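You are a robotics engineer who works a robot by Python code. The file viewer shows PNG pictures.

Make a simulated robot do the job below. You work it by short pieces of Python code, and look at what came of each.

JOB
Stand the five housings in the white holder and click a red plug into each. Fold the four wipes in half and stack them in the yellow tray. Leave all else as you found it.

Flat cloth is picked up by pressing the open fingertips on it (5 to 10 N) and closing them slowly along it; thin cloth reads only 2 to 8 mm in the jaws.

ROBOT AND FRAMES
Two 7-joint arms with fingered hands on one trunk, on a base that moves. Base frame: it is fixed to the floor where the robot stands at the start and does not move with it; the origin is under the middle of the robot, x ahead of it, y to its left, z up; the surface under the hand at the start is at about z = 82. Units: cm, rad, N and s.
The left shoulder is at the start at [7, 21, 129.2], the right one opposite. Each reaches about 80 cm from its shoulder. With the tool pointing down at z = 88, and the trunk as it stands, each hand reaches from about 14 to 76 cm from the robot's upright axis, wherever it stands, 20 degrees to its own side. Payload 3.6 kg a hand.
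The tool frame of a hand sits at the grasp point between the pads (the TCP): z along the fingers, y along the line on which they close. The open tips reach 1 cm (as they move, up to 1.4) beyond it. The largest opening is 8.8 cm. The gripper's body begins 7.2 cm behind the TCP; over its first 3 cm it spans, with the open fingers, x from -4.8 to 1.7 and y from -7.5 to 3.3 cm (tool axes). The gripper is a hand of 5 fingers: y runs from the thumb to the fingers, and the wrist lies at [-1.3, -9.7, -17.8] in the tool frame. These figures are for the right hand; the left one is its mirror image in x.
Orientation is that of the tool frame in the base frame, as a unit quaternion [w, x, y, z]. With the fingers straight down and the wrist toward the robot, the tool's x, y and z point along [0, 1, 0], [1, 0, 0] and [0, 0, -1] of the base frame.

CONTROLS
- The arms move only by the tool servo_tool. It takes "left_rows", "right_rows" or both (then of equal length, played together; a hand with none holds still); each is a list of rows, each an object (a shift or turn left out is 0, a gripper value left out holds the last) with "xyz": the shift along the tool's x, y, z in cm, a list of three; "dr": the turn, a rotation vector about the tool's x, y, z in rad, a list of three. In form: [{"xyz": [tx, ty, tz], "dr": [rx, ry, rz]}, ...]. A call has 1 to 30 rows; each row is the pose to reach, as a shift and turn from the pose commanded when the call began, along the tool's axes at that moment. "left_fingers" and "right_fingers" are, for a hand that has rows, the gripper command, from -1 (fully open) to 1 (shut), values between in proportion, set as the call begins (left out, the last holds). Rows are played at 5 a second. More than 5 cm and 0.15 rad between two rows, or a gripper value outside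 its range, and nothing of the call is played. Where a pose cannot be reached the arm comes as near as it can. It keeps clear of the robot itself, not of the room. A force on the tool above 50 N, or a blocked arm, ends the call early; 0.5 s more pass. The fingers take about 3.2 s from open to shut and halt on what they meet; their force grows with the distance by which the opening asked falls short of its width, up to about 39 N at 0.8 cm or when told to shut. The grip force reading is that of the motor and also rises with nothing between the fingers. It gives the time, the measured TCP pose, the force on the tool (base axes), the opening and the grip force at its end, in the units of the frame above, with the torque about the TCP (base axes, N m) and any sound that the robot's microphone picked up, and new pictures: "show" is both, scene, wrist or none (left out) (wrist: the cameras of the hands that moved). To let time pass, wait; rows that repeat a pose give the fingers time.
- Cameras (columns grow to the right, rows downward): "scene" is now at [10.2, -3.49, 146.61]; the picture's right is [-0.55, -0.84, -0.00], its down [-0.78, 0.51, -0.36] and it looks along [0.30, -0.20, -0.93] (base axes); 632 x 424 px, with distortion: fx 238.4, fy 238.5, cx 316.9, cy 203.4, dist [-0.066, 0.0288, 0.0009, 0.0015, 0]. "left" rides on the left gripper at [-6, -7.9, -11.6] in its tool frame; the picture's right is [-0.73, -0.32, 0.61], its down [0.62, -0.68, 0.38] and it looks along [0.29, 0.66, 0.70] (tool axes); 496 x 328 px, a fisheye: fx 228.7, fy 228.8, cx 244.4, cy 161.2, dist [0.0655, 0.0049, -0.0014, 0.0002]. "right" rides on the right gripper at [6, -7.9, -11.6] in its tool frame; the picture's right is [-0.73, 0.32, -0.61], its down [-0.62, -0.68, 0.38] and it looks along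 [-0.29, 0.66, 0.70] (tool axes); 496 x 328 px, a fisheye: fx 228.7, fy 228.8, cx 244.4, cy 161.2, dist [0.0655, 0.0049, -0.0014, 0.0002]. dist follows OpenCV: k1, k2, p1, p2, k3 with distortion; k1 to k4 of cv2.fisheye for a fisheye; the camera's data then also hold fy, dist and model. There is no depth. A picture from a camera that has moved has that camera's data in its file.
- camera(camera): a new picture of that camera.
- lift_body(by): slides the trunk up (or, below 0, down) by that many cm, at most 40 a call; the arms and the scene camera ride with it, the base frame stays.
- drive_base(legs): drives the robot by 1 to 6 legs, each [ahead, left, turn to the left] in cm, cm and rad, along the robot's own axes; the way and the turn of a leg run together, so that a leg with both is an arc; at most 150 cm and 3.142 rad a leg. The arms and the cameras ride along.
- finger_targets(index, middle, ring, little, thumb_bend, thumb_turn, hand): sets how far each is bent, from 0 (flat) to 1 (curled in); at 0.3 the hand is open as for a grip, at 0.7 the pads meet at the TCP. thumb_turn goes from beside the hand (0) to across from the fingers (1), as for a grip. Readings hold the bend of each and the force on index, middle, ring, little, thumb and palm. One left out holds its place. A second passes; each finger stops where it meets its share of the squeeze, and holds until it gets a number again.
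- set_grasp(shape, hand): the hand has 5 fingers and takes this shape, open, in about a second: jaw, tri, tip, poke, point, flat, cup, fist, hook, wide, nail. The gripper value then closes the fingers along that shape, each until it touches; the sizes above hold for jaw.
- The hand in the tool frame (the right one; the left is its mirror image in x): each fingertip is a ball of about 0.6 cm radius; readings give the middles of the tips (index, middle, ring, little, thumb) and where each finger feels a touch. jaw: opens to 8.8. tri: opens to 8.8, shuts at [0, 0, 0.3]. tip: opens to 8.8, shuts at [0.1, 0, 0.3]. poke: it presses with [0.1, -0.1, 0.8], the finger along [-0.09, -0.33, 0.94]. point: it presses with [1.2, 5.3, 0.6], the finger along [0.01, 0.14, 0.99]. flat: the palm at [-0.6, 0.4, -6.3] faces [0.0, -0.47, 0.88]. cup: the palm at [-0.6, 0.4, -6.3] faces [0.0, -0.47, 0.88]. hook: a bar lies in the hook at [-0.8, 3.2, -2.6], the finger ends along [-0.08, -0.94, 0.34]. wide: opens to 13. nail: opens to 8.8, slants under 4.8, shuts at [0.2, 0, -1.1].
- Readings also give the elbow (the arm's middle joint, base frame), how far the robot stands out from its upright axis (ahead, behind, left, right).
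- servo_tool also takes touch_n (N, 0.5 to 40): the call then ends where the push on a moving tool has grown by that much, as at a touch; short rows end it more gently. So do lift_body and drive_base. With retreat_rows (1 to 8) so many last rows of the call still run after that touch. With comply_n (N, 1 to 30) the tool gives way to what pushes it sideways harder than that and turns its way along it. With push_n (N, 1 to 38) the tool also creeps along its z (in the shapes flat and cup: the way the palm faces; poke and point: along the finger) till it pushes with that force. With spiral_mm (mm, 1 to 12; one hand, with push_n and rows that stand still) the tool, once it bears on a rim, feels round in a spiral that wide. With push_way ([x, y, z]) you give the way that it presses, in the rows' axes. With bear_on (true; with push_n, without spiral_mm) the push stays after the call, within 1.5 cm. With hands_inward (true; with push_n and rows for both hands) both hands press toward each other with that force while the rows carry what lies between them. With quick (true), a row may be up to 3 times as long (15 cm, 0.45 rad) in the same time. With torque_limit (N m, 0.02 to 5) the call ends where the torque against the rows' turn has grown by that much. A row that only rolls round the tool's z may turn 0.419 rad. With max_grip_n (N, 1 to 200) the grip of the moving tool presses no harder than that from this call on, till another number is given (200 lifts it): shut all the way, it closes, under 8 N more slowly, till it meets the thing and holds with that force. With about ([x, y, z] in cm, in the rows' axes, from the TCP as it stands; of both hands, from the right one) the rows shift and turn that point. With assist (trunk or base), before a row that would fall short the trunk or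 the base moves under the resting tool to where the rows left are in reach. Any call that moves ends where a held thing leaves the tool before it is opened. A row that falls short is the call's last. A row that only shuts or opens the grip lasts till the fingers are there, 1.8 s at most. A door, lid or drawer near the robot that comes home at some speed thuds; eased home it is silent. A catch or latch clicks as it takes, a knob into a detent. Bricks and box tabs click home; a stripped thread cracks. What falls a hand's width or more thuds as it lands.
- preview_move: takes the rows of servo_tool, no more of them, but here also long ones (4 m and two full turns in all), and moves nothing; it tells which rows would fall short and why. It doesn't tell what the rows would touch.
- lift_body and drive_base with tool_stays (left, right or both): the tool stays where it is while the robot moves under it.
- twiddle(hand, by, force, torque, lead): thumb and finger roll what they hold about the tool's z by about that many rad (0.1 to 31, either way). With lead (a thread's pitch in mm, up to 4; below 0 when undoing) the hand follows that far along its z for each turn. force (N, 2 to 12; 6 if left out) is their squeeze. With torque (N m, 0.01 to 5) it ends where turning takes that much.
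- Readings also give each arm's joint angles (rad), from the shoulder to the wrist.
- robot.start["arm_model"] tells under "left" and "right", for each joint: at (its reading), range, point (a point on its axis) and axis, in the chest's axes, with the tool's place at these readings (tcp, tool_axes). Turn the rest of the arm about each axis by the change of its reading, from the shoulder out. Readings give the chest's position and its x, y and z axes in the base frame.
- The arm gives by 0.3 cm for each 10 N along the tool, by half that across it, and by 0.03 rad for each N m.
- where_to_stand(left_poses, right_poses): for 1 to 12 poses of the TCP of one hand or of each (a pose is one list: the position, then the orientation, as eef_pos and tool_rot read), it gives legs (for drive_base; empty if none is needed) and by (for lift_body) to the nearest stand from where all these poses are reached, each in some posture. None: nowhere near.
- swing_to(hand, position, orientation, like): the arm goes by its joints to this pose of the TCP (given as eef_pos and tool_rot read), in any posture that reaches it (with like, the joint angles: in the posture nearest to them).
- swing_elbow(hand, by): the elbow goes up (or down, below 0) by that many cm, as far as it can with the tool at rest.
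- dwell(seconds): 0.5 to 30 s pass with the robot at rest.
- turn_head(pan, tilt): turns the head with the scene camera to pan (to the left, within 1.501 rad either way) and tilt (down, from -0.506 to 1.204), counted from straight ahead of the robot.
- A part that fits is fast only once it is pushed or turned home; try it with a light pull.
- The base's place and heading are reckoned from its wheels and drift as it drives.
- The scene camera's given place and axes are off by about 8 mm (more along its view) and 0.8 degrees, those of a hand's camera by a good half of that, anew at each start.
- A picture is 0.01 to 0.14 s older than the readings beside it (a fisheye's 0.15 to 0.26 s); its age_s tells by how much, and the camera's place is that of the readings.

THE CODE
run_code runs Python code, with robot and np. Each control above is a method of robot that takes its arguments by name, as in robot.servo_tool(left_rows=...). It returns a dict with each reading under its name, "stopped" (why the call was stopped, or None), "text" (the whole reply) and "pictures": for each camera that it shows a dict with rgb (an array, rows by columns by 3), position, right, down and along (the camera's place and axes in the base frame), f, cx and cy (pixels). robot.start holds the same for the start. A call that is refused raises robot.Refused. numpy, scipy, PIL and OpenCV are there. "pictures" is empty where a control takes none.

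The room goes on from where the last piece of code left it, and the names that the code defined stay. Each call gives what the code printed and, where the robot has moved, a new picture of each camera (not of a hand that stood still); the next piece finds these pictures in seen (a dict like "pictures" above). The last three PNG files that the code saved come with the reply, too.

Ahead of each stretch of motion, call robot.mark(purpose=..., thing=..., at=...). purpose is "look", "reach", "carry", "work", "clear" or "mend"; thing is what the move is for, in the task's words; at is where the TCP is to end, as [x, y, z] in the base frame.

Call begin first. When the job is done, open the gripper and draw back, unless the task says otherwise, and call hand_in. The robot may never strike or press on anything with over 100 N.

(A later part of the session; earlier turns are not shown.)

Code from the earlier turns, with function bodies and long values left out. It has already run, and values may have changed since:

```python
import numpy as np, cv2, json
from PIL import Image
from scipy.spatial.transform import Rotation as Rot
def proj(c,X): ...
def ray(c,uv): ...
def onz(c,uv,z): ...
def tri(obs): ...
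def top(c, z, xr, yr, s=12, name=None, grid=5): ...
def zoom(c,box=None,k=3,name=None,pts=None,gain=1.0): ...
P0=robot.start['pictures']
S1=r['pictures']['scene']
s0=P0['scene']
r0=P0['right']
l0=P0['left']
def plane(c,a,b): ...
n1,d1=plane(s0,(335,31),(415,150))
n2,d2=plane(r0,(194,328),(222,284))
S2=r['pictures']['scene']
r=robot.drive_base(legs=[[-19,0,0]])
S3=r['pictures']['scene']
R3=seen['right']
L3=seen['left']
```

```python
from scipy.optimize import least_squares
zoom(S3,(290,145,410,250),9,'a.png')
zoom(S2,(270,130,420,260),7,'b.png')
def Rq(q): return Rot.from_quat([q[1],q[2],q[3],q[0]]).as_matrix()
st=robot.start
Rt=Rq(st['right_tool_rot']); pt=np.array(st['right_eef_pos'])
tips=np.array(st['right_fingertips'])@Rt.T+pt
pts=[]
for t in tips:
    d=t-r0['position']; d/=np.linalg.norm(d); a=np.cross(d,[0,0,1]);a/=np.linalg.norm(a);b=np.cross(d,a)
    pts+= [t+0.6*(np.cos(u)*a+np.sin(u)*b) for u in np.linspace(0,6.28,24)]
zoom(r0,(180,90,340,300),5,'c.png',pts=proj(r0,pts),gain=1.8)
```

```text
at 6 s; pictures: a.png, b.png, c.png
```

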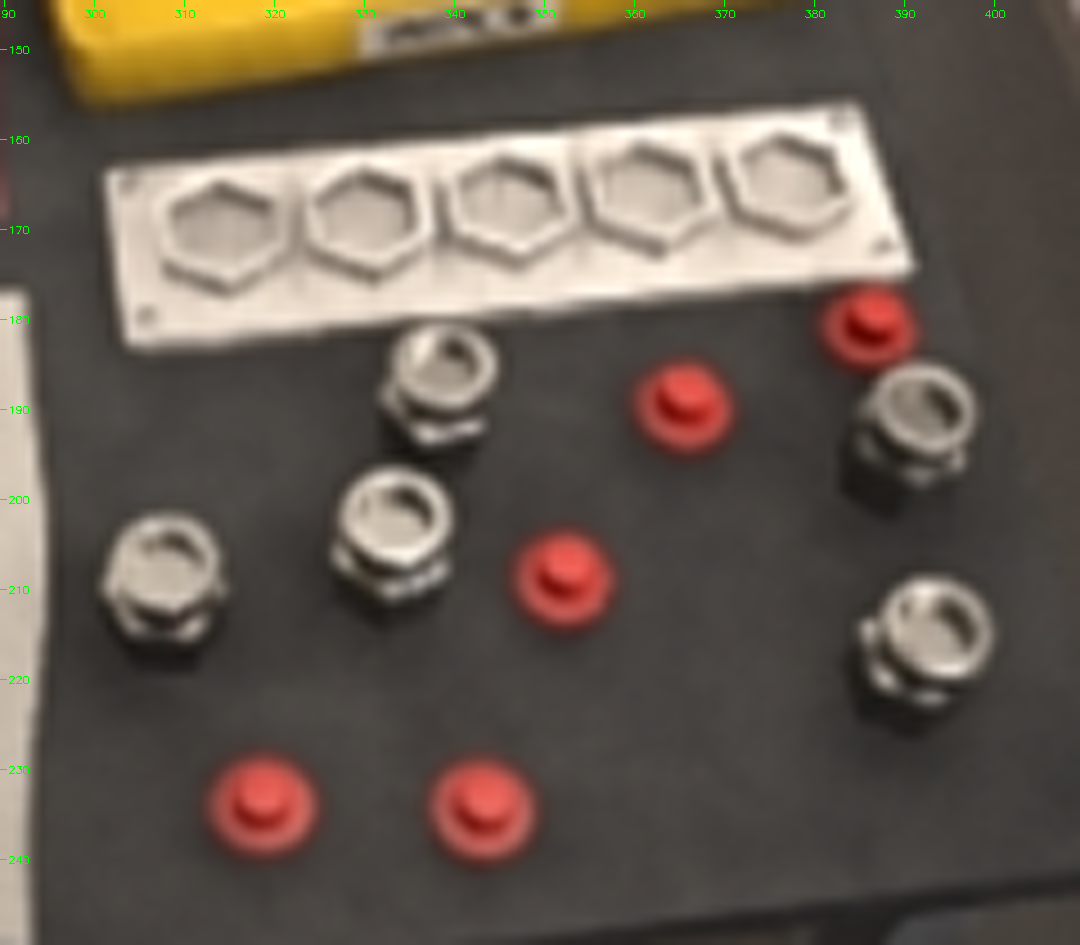

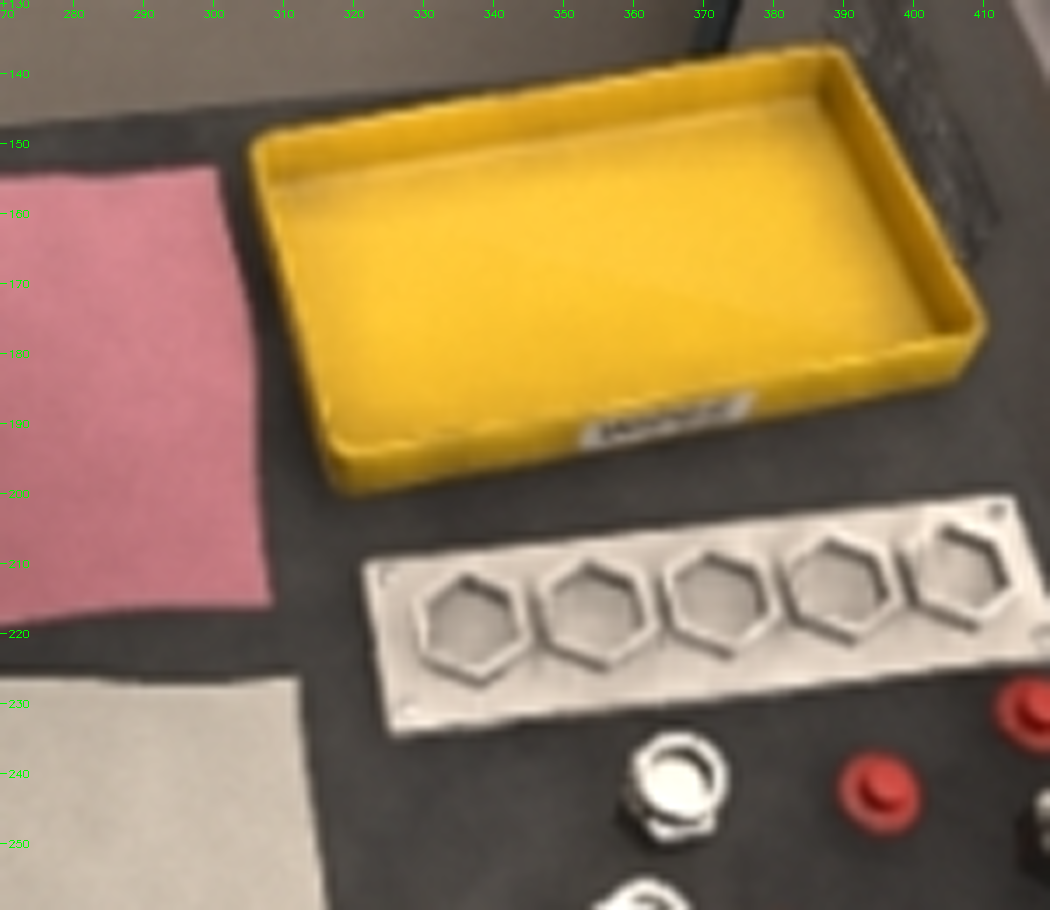

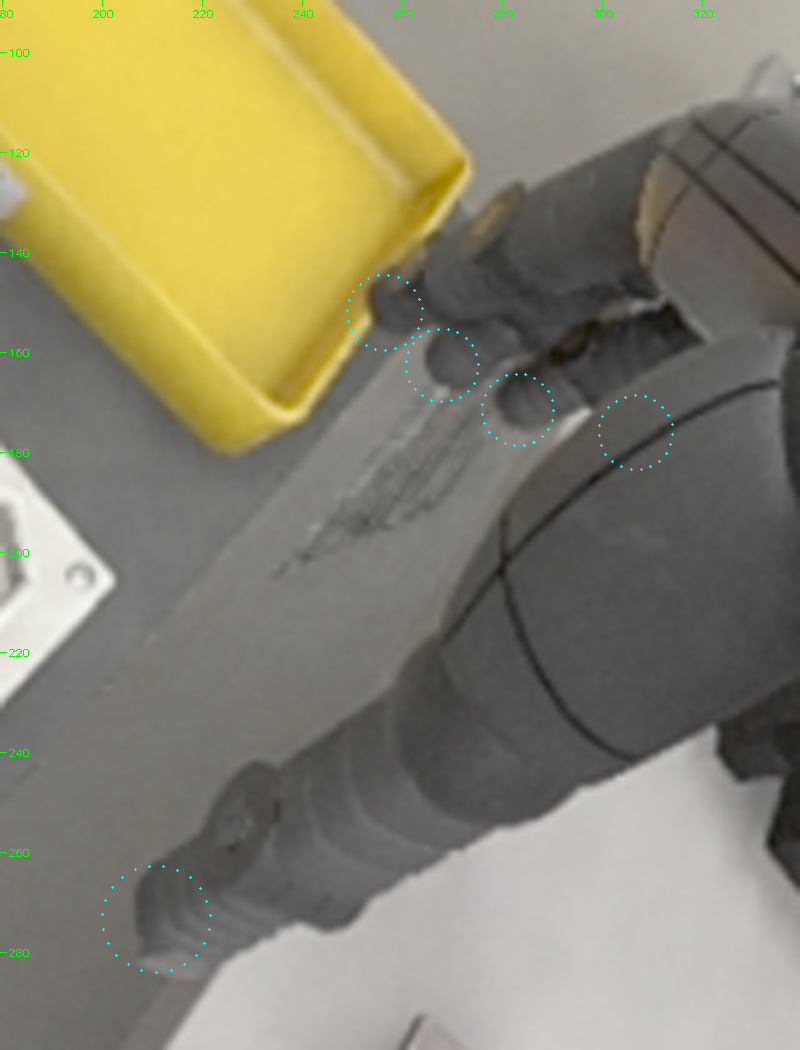

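```python
def corr(c,p,drift=None):
    # p: rotvec (cam frame), translation (cam frame)
    B=np.stack([c['right'],c['down'],c['along']],1)
    U,_,Vt=np.linalg.svd(B);B=U@Vt
    pos=c['position']+B@p[3:6]; B2=B@Rot.from_rotvec(p[:3]).as_matrix()
    if drift is not None:
        Z=Rot.from_rotvec([0,0,drift[2]]).as_matrix(); pos=Z@pos+np.array([drift[0],drift[1],0]); B2=Z@B2
    d=dict(c); d['position']=pos; d['right'],d['down'],d['along']=B2.T
    return d
views={'r0':(r0,'right',True),'R3':(R3,'right',False),'L3':(L3,'left',False),'S3':(S3,'scene',False),'S2':(S2,'scene',True),'s0':(s0,'scene',True)}
obs={'R3':dict(HA=(80,30.7),HB=(107.3,62),HC=(145,64),HD=(191,149.7),HE=(140.2,170),PA=(41.3,63),PB=(55.5,100),PC=(118,99.7),PD=(169.8,112),PE=(208.7,140.8),NL=(134.7,35.2),FR=(239,128.3),NR=(221.8,142.6)),
'r0':dict(HC=(48.3,137.7),HD=(110.7,271),HE=(39.5,312.7),PC=(13.7,200.3),PD=(87,206.3),PE=(144,241),NL=(53,80.8),FL=(88.8,67.7),FR=(195.3,204.6),NR=(167.8,233)),
'L3':dict(HA=(409.3,299.2),HB=(458.7,275),HC=(460,230.5),FL=(375.8,193.8),NL=(388.3,226)),
'S3':dict(HA=(307.7,207),HB=(333.3,202),HC=(338.7,185),HD=(392.2,190),HE=(393.2,214.5),PA=(318.7,232.2),PB=(343.5,232.5),PC=(352.3,207),PD=(365.8,187.7),PE=(386.7,179),FL=(303.7,164.8),NL=(305.6,179.7),FR=(382.5,157.9),NR=(387.6,171.9)),
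'S2':dict(HC=(366.5,240.5),PD=(395.6,241.5),FL=(324.5,212),NL=(327.7,230.7),FR=(411.8,202.5),NR=(418.3,220.5))}
names=['HA','HB','HC','HD','HE','PA','PB','PC','PD','PE','FL','NL','FR','NR']
z0={'H':86.,'P':84.5,'F':82.6,'N':82.6}
X0=np.array([onz(S3,obs['S3'][n],z0[n[0]])[:2] for n in names])
def unpack(x):
    cams={'right':x[0:6],'left':x[6:12],'scene':x[12:18]}; dr=x[18:21]; zs={'H':x[21],'P':x[22],'F':x[23],'N':x[23]}
    X={n:np.r_[x[24+2*i:26+2*i],zs[n[0]]] for i,n in enumerate(names)}
    return cams,dr,X
def res(x):
    cams,dr,X=unpack(x); out=[]
    for v,o in obs.items():
        c,k,old=views[v]; c=corr(c,cams[k],dr if old else None)
        for n,uv in o.items(): out+=list((proj(c,X[n])[0]-uv)/0.35)
    for k,s in (('right',0.55),('left',0.55),('scene',1)):
        out+=list(cams[k][:3]/(0.01*s))+list(cams[k][3:]/(0.55*s))
    out+=list(dr/np.array([0.3,0.3,0.005]))
    return np.array(out)
x0=np.r_[np.zeros(21),86,84.5,82.6,X0.ravel()]
sol=least_squares(res,x0); cams,dr,X=unpack(sol.x)
np.set_printoptions(precision=3,suppress=True,linewidth=160)
print(cams,dr); print(X); print(np.sqrt(np.mean(sol.fun**2)), np.abs(sol.fun).max())
cov=np.linalg.inv(sol.jac.T@sol.jac); print(np.sqrt(np.diag(cov))[:28])
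```

```text
{'right': array([ 0.001,  0.004,  0.   , -0.114,  0.079, -0.25 ]), 'left': array([-0.003, -0.005, -0.003, -0.065, -0.011,  0.227]), 'scene': array([-0.008,  0.014,  0.006,  0.567, -0.486,  0.133])} [ 0.028 -0.093  0.001]
{'HA': array([ 24.59 , -13.05 ,  86.867]), 'HB': array([ 23.495, -20.704,  86.867]), 'HC': array([ 28.399, -24.492,  86.867]), 'HD': array([ 21.178, -39.058,  86.867]), 'HE': array([ 13.721, -35.268,  86.867]), 'PA': array([ 16.909, -13.588,  84.917]), 'PB': array([ 14.311, -20.112,  84.917]), 'PC': array([ 20.924, -25.977,  84.917]), 'PD': array([ 25.734, -32.851,  84.917]), 'PE': array([ 26.386, -40.745,  84.917]), 'FL': array([ 42.029, -17.87 ,  83.506]), 'NL': array([ 36.033, -16.384,  83.506]), 'FR': array([ 35.418, -44.58 ,  83.506]), 'NR': array([ 29.404, -43.151,  83.506])}
0.5113997168361887 1.6288641830304789
[0.003 0.003 0.003 0.227 0.261 0.22  0.005 0.005 0.005 0.243 0.241 0.236 0.004 0.004 0.004 0.35  0.355 0.365 0.164 0.093 0.002 0.371 0.391 0.411 0.262 0.254
 0.258 0.238]
at 6 s; pictures: none, as the robot has not moved
```

```python
CAL={k:v.copy() for k,v in cams.items()}; DR0=dr.copy()
def cv_(n):
    c,k,old=views[n]; return corr(c,CAL[k],DR0 if old else None)
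def circ(x,y,z,r,n=48):
    a=np.linspace(0,2*np.pi,n,endpoint=False); return np.stack([x+r*np.cos(a),y+r*np.sin(a),np.full(n,z)],1)
def hexa(x,y,z,af,yaw,m=8,trim=0.0):
    # yaw = heading of a flat's normal
    out=[]
    for i in range(6):
        a=yaw+i*np.pi/3; n=np.array([np.cos(a),np.sin(a)]);t=np.array([-n[1],n[0]])
        for s in np.linspace(-1+trim,1-trim,m): 
            p=np.array([x,y])+n*af/2+t*s*af/2/np.sqrt(3); out.append([p[0],p[1],z])
    return np.array(out)
ims=[]
for v,z in (('r0',84.6),('L3',84.6)):
    ims.append(top(cv_(v),z,(28,44),(-47,-14),30,None,grid=2))
Image.fromarray(np.vstack(ims)).save('a.png')
ims=[]
for v in ('r0','L3','R3'):
    row=[]
    for n in ['HA','HB','HC','HD','HE']:
        p=X[n]; c=dict(cv_(v)); c['rgb']=(255*(c['rgb']/255.)**(0.75 if v!='L3' else 1.5)).astype(np.uint8)
        row.append(cv2.resize(top(c,85.3,(p[0]-3.5,p[0]+3.5),(p[1]-3.5,p[1]+3.5),34,None,grid=0),(238,238)))
        cv2.drawMarker(row[-1],(119,119),(0,255,0),0,8)
    ims.append(np.hstack(row))
Image.fromarray(np.vstack(ims)).save('b.png')
```

```text
at 6 s; pictures: a.png, b.png
```

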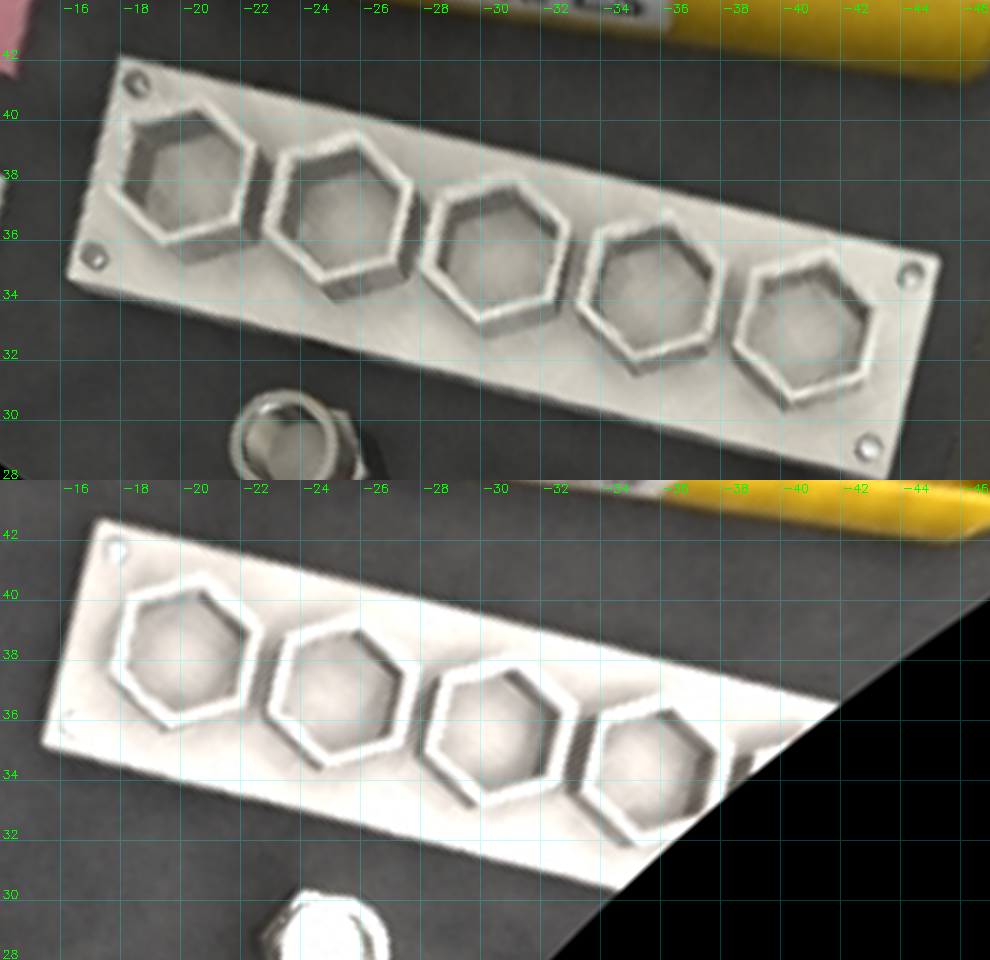

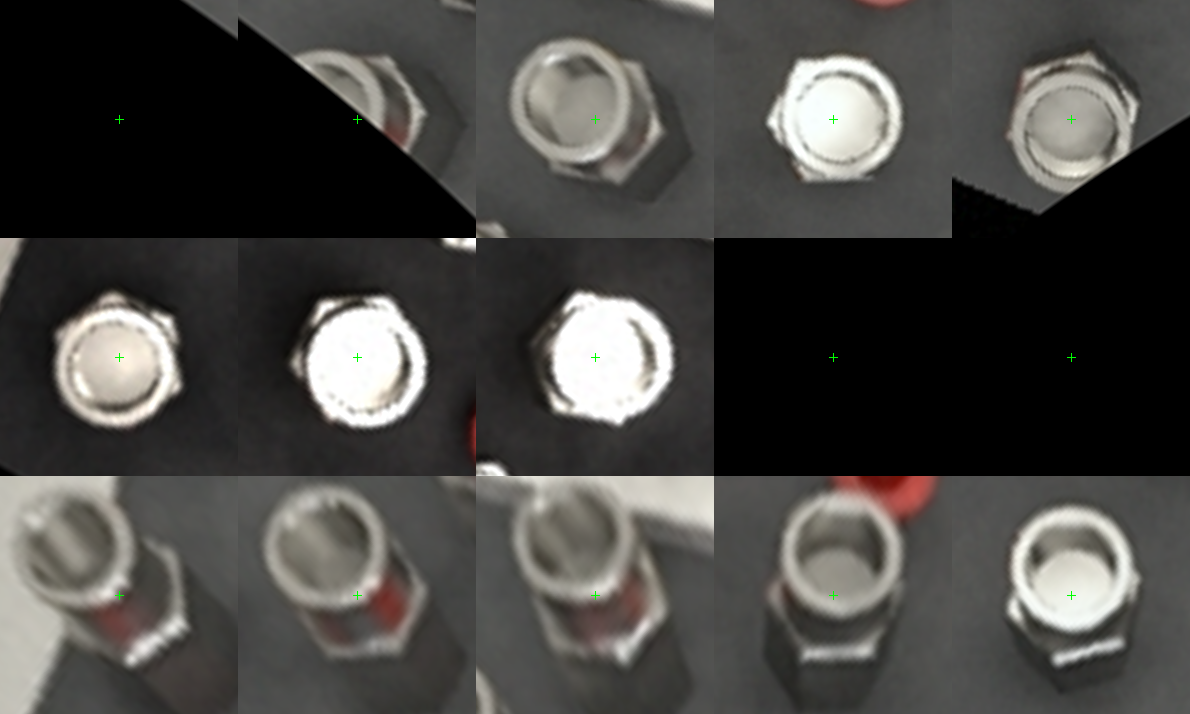

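```python
YAW=dict(HA=np.radians(34.4),HB=np.radians(3),HC=np.radians(-12),HD=np.radians(3),HE=np.radians(13))
hc=np.mean([X[n] for n in ('FL','NL','FR','NR')],0)
u=(X['FL']+X['NL']-X['FR']-X['NR'])[:2]; u/=np.linalg.norm(u); hy=np.arctan2(u[1],u[0])-np.pi/2
print(hc,np.degrees(hy))
def wire_h(p,yaw,zt=82.5,zh=85.3,ztop=86.87,af=3.55,ro=1.7,ri=1.33):
    return np.vstack([hexa(p[0],p[1],zt,af,yaw,5),hexa(p[0],p[1],zh,af,yaw,5),circ(p[0],p[1],ztop,ro,30),circ(p[0],p[1],ztop,ri,24)])
def wire_p(p,zt=82.5,zf=83.75,zk=84.92,rf=1.55,rk=0.8):
    return np.vstack([circ(p[0],p[1],zt,1.3,20),circ(p[0],p[1],zf,rf,30),circ(p[0],p[1],zf,rk,16),circ(p[0],p[1],zk,rk,16)])
W=np.vstack([wire_h(X[n],YAW[n]) for n in YAW]+[wire_p(X[n]) for n in names[5:10]])
Wk=np.vstack([np.vstack([hexa(*(hc[:2]+u*5.35*i),84.6,3.8,hy+np.pi/6,5),hexa(*(hc[:2]+u*5.35*i),84.6,4.5,hy+np.pi/6,5),hexa(*(hc[:2]+u*5.35*i),83.4,4.5,hy+np.pi/6,5)]) for i in range(-2,3)])
W=np.vstack([W,Wk])
c=cv_('R3'); zoom(c,(20,10,140,130),9,'a.png',pts=proj(c,W),gain=1.6)
zoom(c,(110,20,250,200),6,'b.png',pts=proj(c,W),gain=1.3)
c=cv_('r0'); zoom(c,(20,55,210,300),4.5,'c.png',pts=proj(c,W),gain=1.0)
```

```text
[ 35.721 -30.496  83.506] -13.906703360926398
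at 6 s; pictures: a.png, b.png, c.png
```

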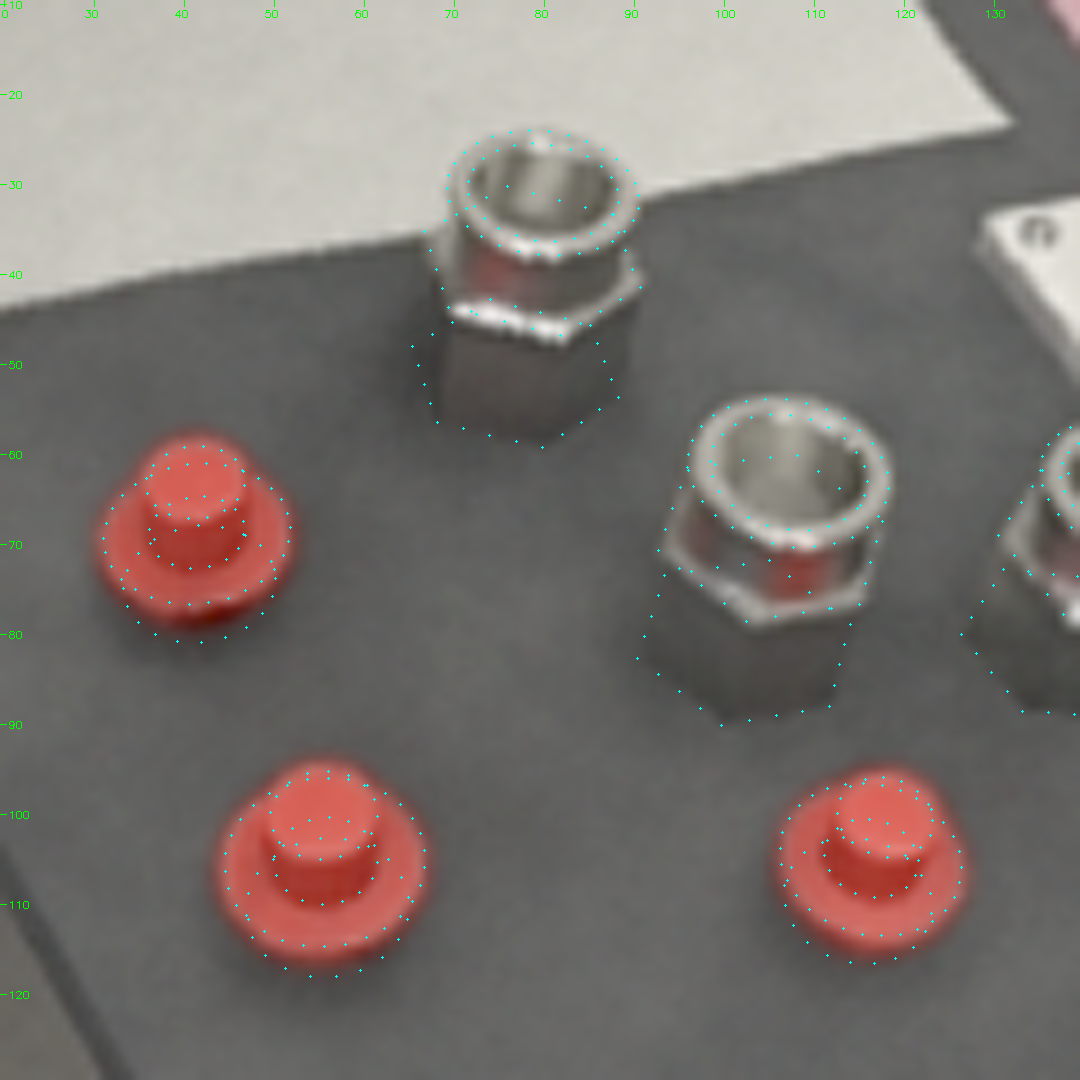

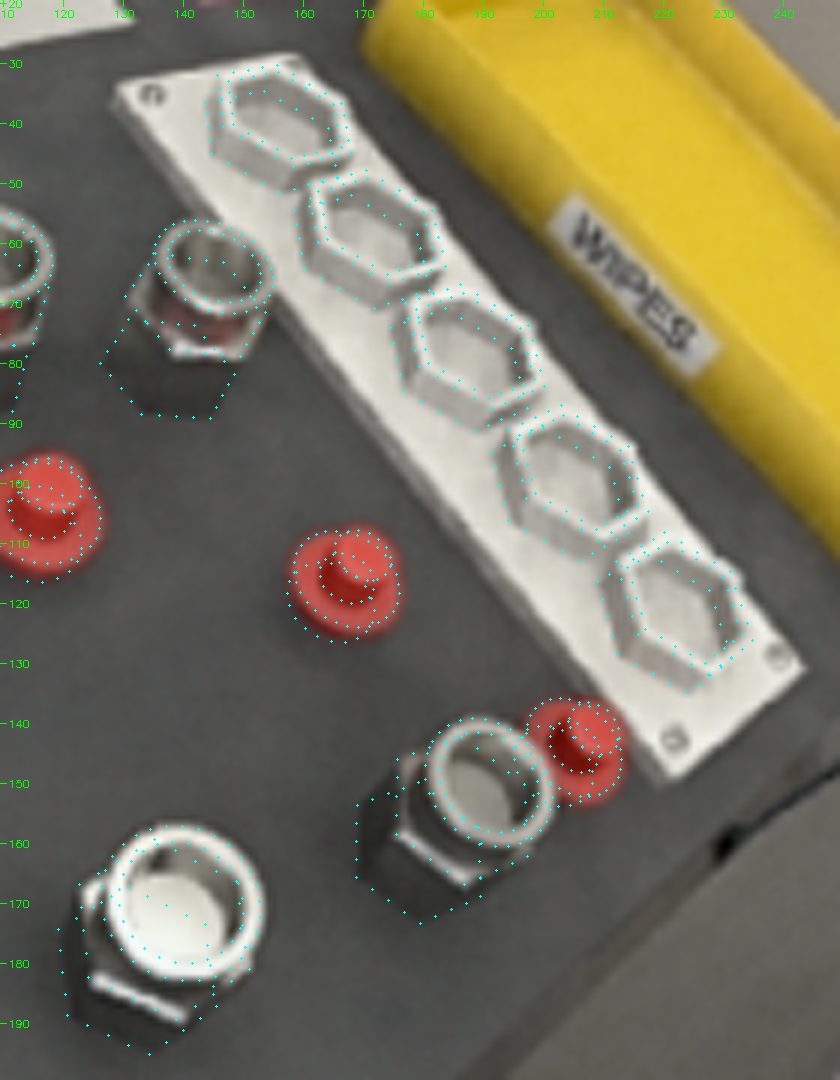

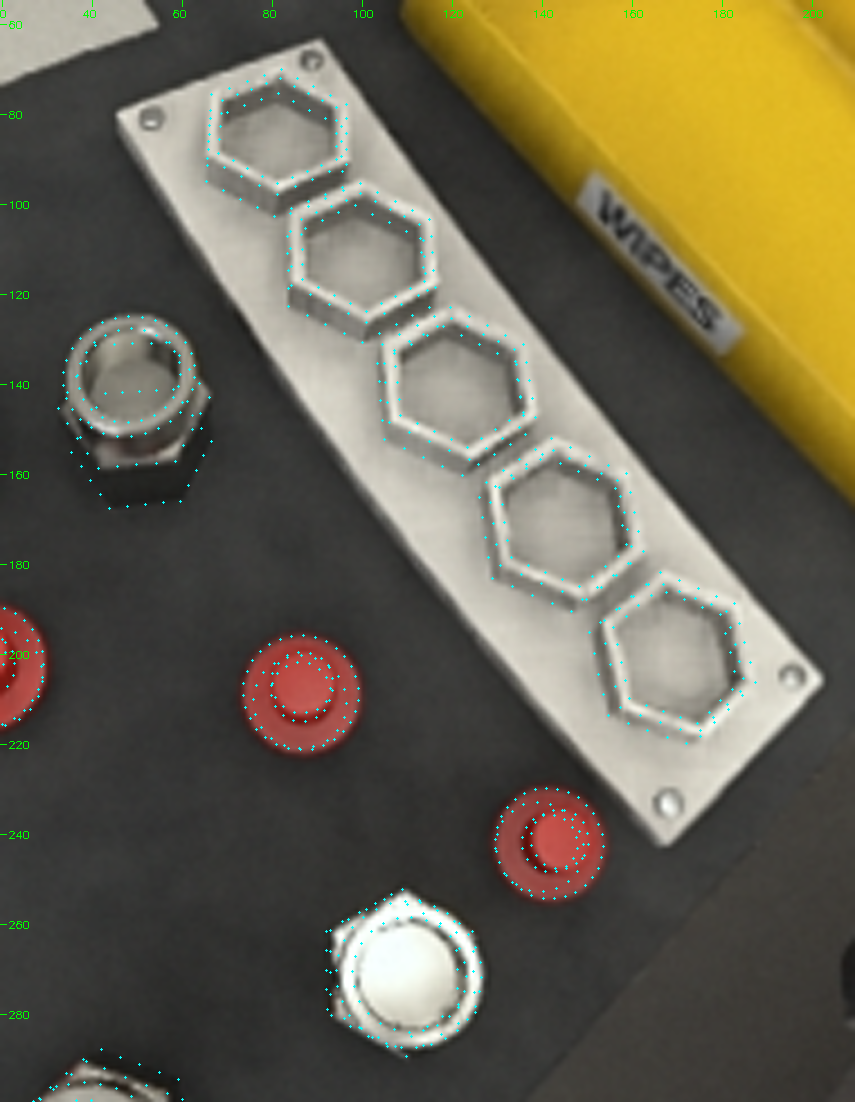

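```python
from scipy.spatial.transform import Slerp
ST=dict(r)   # last readings
LOG=[]
def upd(r):
    global ST
    ST=dict(ST); ST.update({k:v for k,v in r.items() if k!='pictures'}); LOG.append(r); return r
def pose(h): return np.array(ST[h+'_eef_pos'],float),Rq(ST[h+'_tool_rot'])
RD=np.array([[0,1,0],[1,0,0],[0,0,-1.]])
def Rdown(yaw,pitch=0,roll=0):
    # yaw deg: heading of tool y; pitch>0: fingers lean forward (tool z toward tool y)
    return Rot.from_euler('z',yaw,degrees=True).as_matrix()@Rot.from_euler('y',-pitch,degrees=True).as_matrix()@Rot.from_euler('x',roll,degrees=True).as_matrix()@RD
def yaw_of(R): return np.degrees(np.arctan2(R[1,1],R[0,1]))
def rows_from(h,poses,ref=None):
    p0,R0=ref if ref is not None else pose(h)
    return [dict(xyz=[float(v) for v in R0.T@(p-p0)],dr=[float(v) for v in Rot.from_matrix(R0.T@R).as_rotvec()]) for p,R in poses]
def curve(pts,rad=3.0):
    pts=[np.array(p,float) for p in pts]; out=[pts[0]]
    for i in range(1,len(pts)-1):
        a,b,c=pts[i-1],pts[i],pts[i+1]
        la,lc=np.linalg.norm(a-b),np.linalg.norm(c-b)
        ra=min(rad,la*(0.9 if i==1 else 0.5)); rc=min(rad,lc*(0.9 if i==len(pts)-2 else 0.5))
        A=b+(a-b)/max(la,1e-9)*ra; C=b+(c-b)/max(lc,1e-9)*rc
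        for t in np.linspace(0,1,12): out.append((1-t)**2*A+2*t*(1-t)*b+t*t*C)
    out.append(pts[-1]); out=np.array(out)
    s=np.r_[0,np.cumsum(np.linalg.norm(np.diff(out,axis=0),axis=1)+1e-9)]
    return out,s
def ease(n): 
    t=np.arange(1,n+1)/n; return 0.35*t+0.65*(0.5-0.5*np.cos(np.pi*t))
def path(h,way,R1=None,v=3.2,rad=3.0,n=None,rs=(0,1),w=0.11):
    p0,R0=pose(h); R1=R0 if R1 is None else R1
    out,s=curve([p0]+list(way),rad); ang=Rot.from_matrix(R0.T@R1).magnitude()
    if n is None: n=int(max(2,np.ceil(1.38*s[-1]/v),np.ceil(1.38*ang/w/(rs[1]-rs[0]))))
    sl=Slerp([0,1],Rot.from_matrix([R0,R1])); poses=[]
    for e in ease(n):
        p=np.array([np.interp(e*s[-1],s,out[:,k]) for k in range(3)])
        poses.append((p,sl(np.clip((e-rs[0])/(rs[1]-rs[0]),0,1)).as_matrix()))
    return poses
def gv(w): return float(np.clip(1-2*w/8.8,-1,1))
def brief(r,hs=('right',)):
    print('t',r.get('clock'),'stopped:',r['stopped'])
    for h in hs:
        R=Rq(r[h+'_tool_rot'])
        print(h,r[h+'_eef_pos'],'yaw %.1f'%yaw_of(R),'z-axis',np.round(R[:,2],3),'F',r[h+'_contact_force'],'T',r[h+'_wrist_torque'],'w',r[h+'_gripper_width'],'g',r[h+'_grasp_force'],'ff',r[h+'_finger forces'])
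        print('   tips',r[h+'_fingertips'],'q',r[h+'_joint angles'],'elbow',r[h+'_elbow'])
    known=('clock','left_','right_','trunk travel','robot x','stands out','chest ','head pan')
    for l in r['text'].split('\n'):
        if l.strip() and not l.startswith(known): print('  >>',l)
def go(h,way,R1=None,w=None,show='wrist',v=3.2,rad=3.0,n=None,rs=(0,1),hold=0,quiet=False,**kw):
    ps=path(h,way,R1,v,rad,n,rs); ps+= [ps[-1]]*hold
    a={h+'_rows':rows_from(h,ps)}
    if w is not None: a[h+'_fingers']=gv(w)
    if show: a['show']=show
    r=upd(robot.servo_tool(**a,**kw))
    if not quiet: brief(r,(h,))
    return r
POCK=[hc[:2]+u*5.3*i for i in (2,1,0,-1,-2)]   # left to right
print(POCK)
ps=path('right',[[13.7,-35.2,92]],Rdown(0))
print(robot.preview_move(right_rows=rows_from('right',ps))['text'][:600])
robot.mark(purpose="reach",thing="first housing",at=[13.7,-35.1,86.3])
r=upd(robot.set_grasp(shape='tri',hand='right')); brief(r)
r=go('right',[[13.7,-35.1,91.5]],Rdown(0),w=5.6)
```

```text
[array([ 38.269, -20.207]), array([ 36.995, -25.352]), array([ 35.721, -30.496]), array([ 34.447, -35.641]), array([ 33.173, -40.786])]
every row is in reach
right fingertips at the last pose, as now bent (base frame): [[18.4, -34.6, 91.9], [18.5, -36.0, 91.8], [18.5, -37.4, 92.1], [18.3, -38.7, 93.7], [8.5, -35.1, 92.0]]
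t 6.7 stopped: None
right [9.21, -42.36, 101.84] yaw 0.2 z-axis [-0.003  0.003 -1.   ] F [-0.1, -0.1, 0.3] T [0.01, 0.0, 0.01] w 8.63 g 0.1 ff [0.1, 0.1, 0.1, 0.0, 0.0, 0.0]
   tips [[0.73, 4.92, 0.23], [-0.7, 4.97, 0.29], [-2.15, -0.45, -4.31], [-3.07, -0.71, -4.61], [0.05, -5.03, 0.13]] q [-0.787, 0.578, 0.925, 2.41, 1.054, -1.295, -0.042] elbow [-28.2, -39.9, 110.7]
t 9.1 stopped: None
right [13.68, -35.01, 91.57] yaw 0.1 z-axis [ 0.003  0.    -1.   ] F [0.2, -0.3, 0.1] T [0.05, 0.03, 0.02] w 5.73 g 0.1 ff [0.0, 0.0, 0.1, 0.0, 0.0, 0.0]
   tips [[0.66, 3.37, 0.44], [-0.72, 3.41, 0.34], [-2.08, -0.64, -4.67], [-3.07, -0.57, -5.2], [-0.02, -3.44, 0.28]] q [-0.641, 0.543, 0.372, 2.313, 0.574, -1.091, 0.134] elbow [-25.3, -37.9, 107.0]
  >> right joints allow a turn about the tool's z of: [0.698, -2.094]
at 9 s; pictures: scene, right
```

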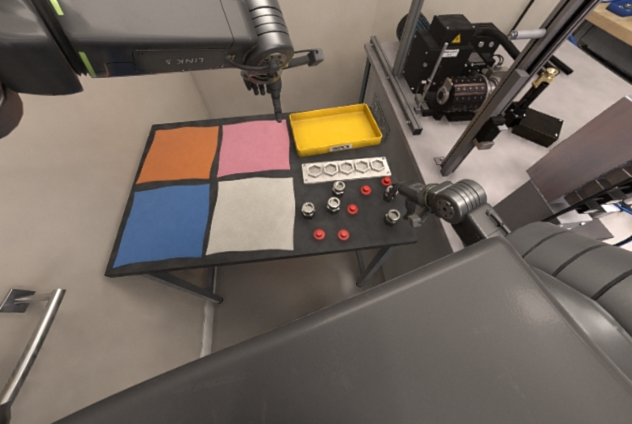

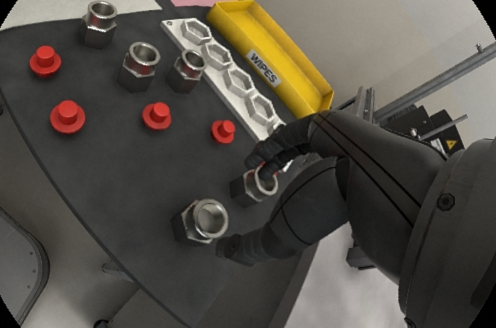

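```python
R4=seen['right']; views['R4']=(R4,'right',False)
def tipring(r,h,c,idx=(0,1,4),rad=0.6):
    R=Rq(r[h+'_tool_rot']);p=np.array(r[h+'_eef_pos']);pts=[]
    for t in (np.array(r[h+'_fingertips'])@R.T+p)[list(idx)]:
        d=t-c['position']; d/=np.linalg.norm(d); a=np.cross(d,[0,0,1]);a/=np.linalg.norm(a);b=np.cross(d,a)
        pts+= [t+rad*(np.cos(u_)*a+np.sin(u_)*b) for u_ in np.linspace(0,6.28,24)]
    return np.array(pts)
c=cv_('R4'); W2=np.vstack([W,tipring(ST,'right',c)])
zoom(c,(160,110,310,280),6,'a.png',pts=proj(c,W2),gain=1.6)
zoom(c,(20,0,200,145),6,'b.png',pts=proj(c,W2),gain=1.3)
```

```text
at 9 s; pictures: a.png, b.png
```

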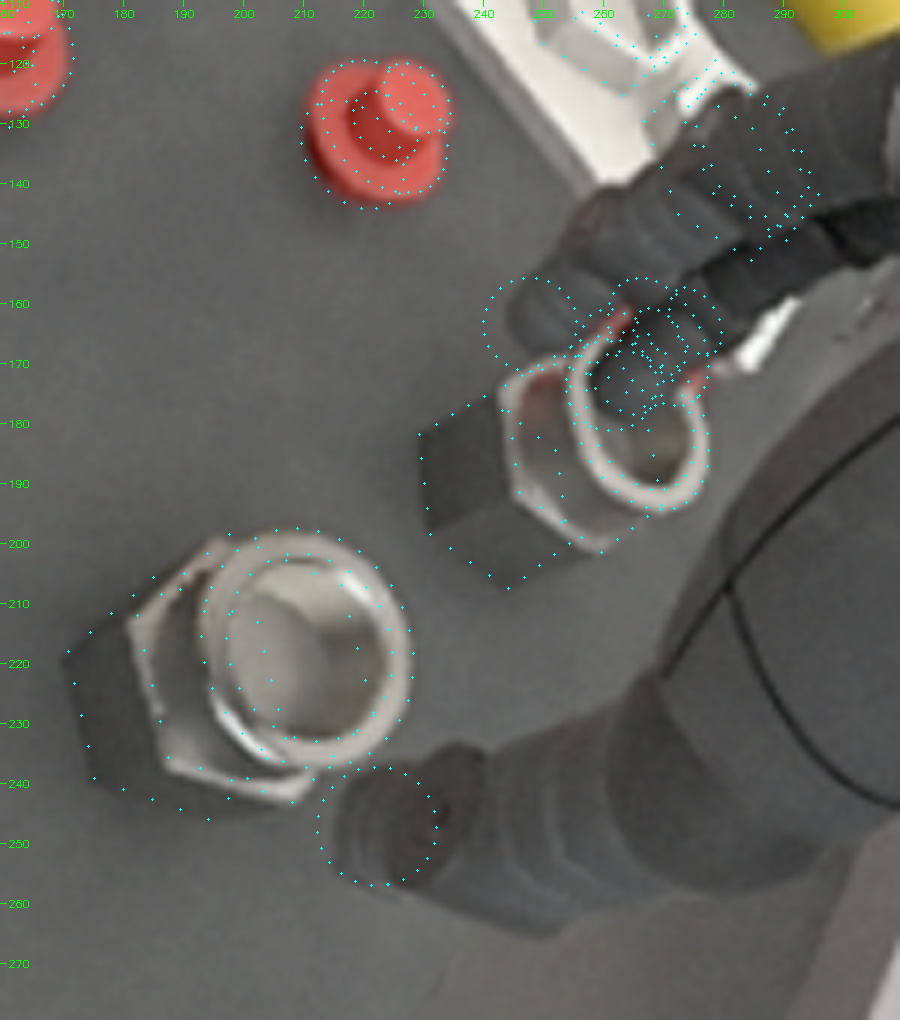

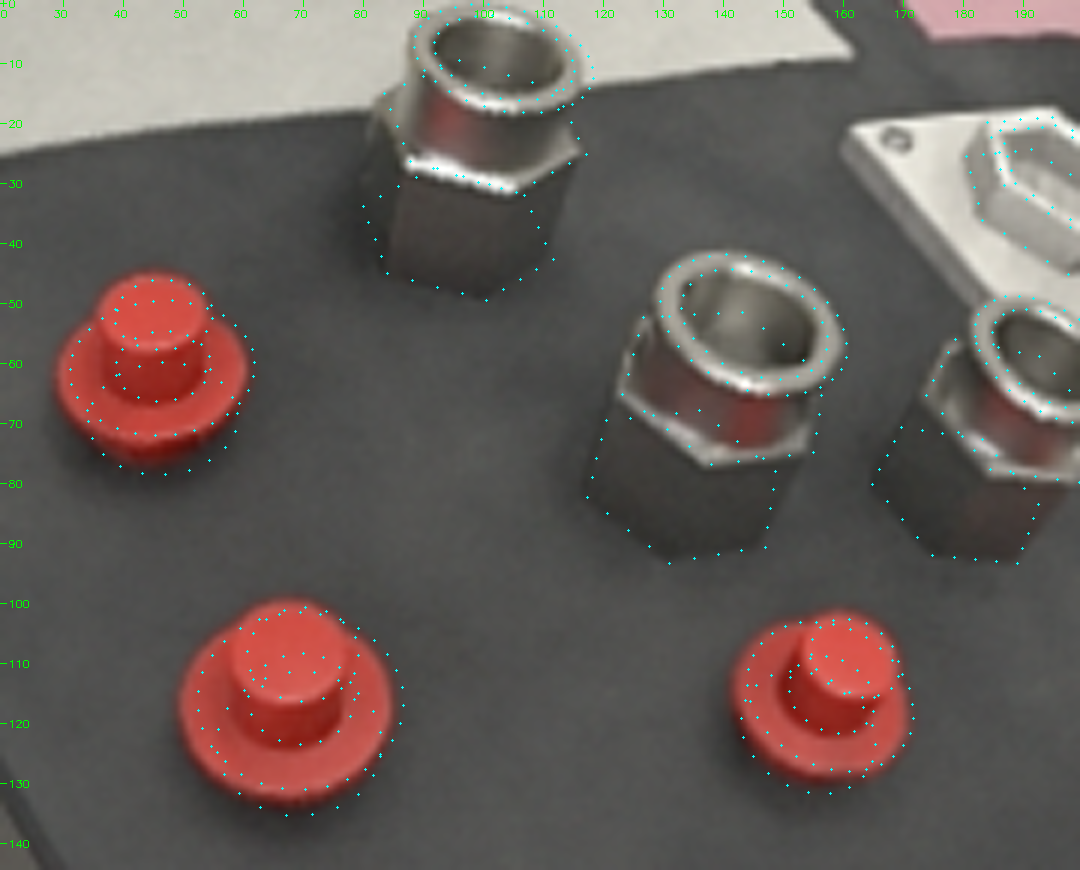

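```python
r=go('right',[[13.72,-35.27,86.3]],Rdown(0),v=2.0,show=None)
p0,R0=pose('right')
r=upd(robot.servo_tool(right_rows=[{}],right_fingers=1.0,max_grip_n=16,show='wrist')); brief(r)
G1=r['pictures']['right']
c=corr(G1,CAL['right']); W2=np.vstack([wire_h(X['HE'],YAW['HE']),tipring(ST,'right',c)])
zoom(c,(170,130,310,260),7,'a.png',pts=proj(c,W2),gain=1.6)
```

```text
t 10.3 stopped: None
right [13.68, -35.23, 86.3] yaw 0.1 z-axis [ 0.003  0.    -1.   ] F [-0.3, -0.3, 0.5] T [0.05, 0.0, 0.03] w 5.73 g 0.0 ff [0.0, 0.0, 0.0, 0.0, 0.1, 0.0]
   tips [[0.66, 3.37, 0.44], [-0.72, 3.41, 0.34], [-2.08, -0.64, -4.67], [-3.07, -0.57, -5.2], [-0.02, -3.44, 0.28]] q [-0.627, 0.499, 0.288, 2.161, 0.524, -0.942, 0.073] elbow [-25.4, -36.6, 106.1]
  >> right joints allow a turn about the tool's z of: [1.222, -4.189]
t 12.5 stopped: None
right [13.64, -35.33, 86.29] yaw 0.1 z-axis [ 0.  0. -1.] F [0.0, -0.7, -0.4] T [-0.01, -0.01, 0.0] w 2.33 g 16.2 ff [7.5, 7.4, 0.0, 0.1, 15.7, 0.0]
   tips [[0.81, 1.68, 0.28], [-0.84, 1.77, 0.31], [-2.16, -0.63, -5.08], [-3.05, -0.66, -5.58], [-0.01, -2.06, 0.22]] q [-0.628, 0.501, 0.29, 2.161, 0.524, -0.942, 0.072] elbow [-25.5, -36.6, 106.1]
  >> right joints allow a turn about the tool's z of: [1.222, -4.189]
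at 13 s; pictures: scene, right, a.png
```

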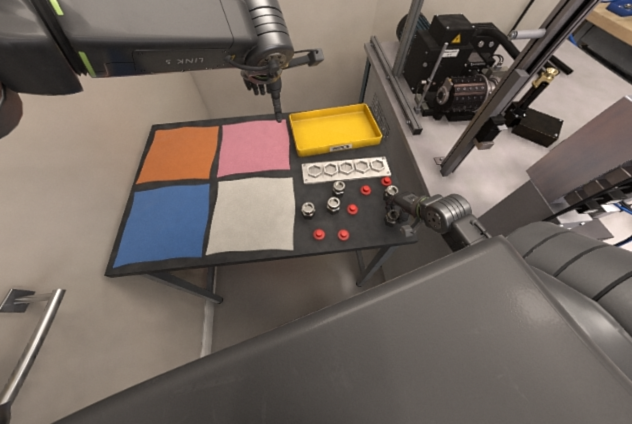

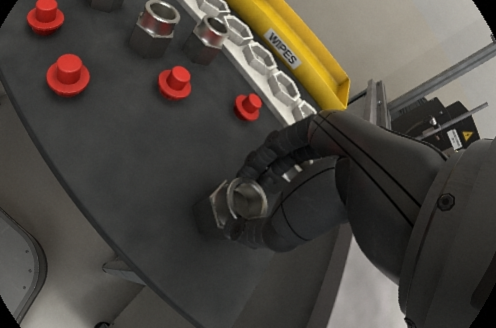

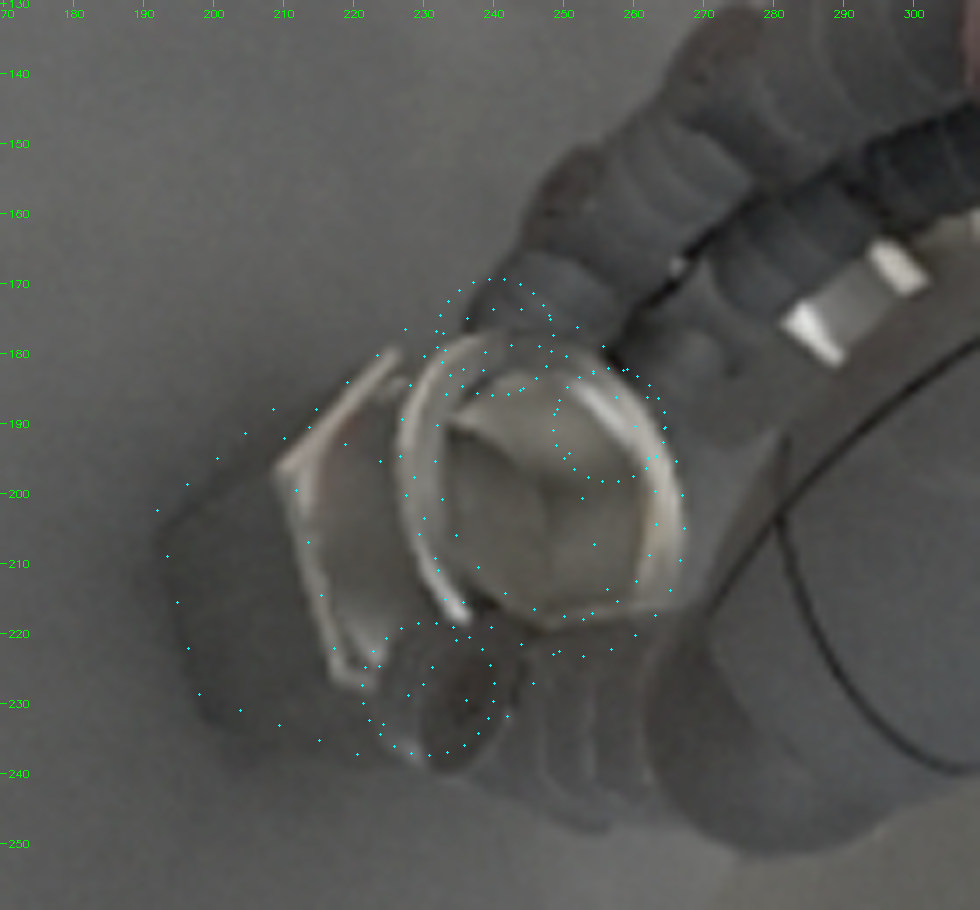

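```python
t=POCK[4]+np.array([0.13,0])
robot.mark(purpose="carry",thing="first housing to the holder",at=[t[0],t[1],87.05])
r=go('right',[[13.7,-35.3,92.6],[t[0],t[1],92.6],[t[0],t[1],89.2]],Rdown(3.1),rad=3.0,hold=1)
G2=r['pictures']['right']
def held_wire(r,hp,h='right'):
    # hp: x,y,z of the housing's bottom centre in the tool frame, yaw(rad), tilt rx, ry
    R=Rq(r[h+'_tool_rot']);p=np.array(r[h+'_eef_pos'])
    Wl=np.vstack([hexa(0,0,0,3.45,0,5),hexa(0,0,2.65,3.45,0,5),circ(0,0,4.27,1.68,30),circ(0,0,4.27,1.33,24)])
    return to_base(r,hp,Wl,h)
def to_base(r,hp,Wl,h='right'):
    R=Rq(r[h+'_tool_rot']);p=np.array(r[h+'_eef_pos'])
    Ro=Rot.from_rotvec([hp[4],hp[5],0]).as_matrix()@RD.T@Rot.from_rotvec([0,0,hp[3]]).as_matrix()
    return (np.atleast_2d(Wl)@Ro.T+hp[:3])@R.T+p
def pock_wire(P=None):
    P=POCK if P is None else P
    return np.vstack([np.vstack([hexa(*q,84.6,3.68,hy+np.pi/6,5),hexa(*q,84.6,4.35,hy+np.pi/6,5),hexa(*q,83.4,4.35,hy+np.pi/6,5)]) for q in P])
hp=np.array([0.06,-0.13,3.7,np.radians(13),0,0])
c=corr(G2,CAL['right'])
zoom(c,(150,140,290,270),7,'a.png',pts=proj(c,np.vstack([held_wire(r,hp),pock_wire()])),gain=1.3)
zoom(c,(150,140,290,270),7,'b.png',gain=1.3)
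zoom(c,(40,40,220,200),6,'c.png',pts=proj(c,pock_wire()))
```

```text
t 15.6 stopped: None
right [33.28, -40.8, 89.12] yaw 3.1 z-axis [ 0.  0. -1.] F [0.2, -0.5, -2.3] T [0.05, 0.04, 0.04] w 2.31 g 15.9 ff [8.6, 7.9, 0.0, 0.1, 15.7, 0.0]
   tips [[0.84, 1.7, 0.31], [-0.78, 1.71, 0.31], [-2.0, -0.39, -5.5], [-3.14, -0.38, -5.93], [-0.01, -2.06, 0.22]] q [0.143, 0.686, -0.017, 1.546, 0.723, -1.037, -0.063] elbow [-5.8, -40.5, 106.1]
  >> right joints allow a turn about the tool's z of: [2.443, -1.222]
at 16 s; pictures: scene, right, a.png, b.png, c.png
```

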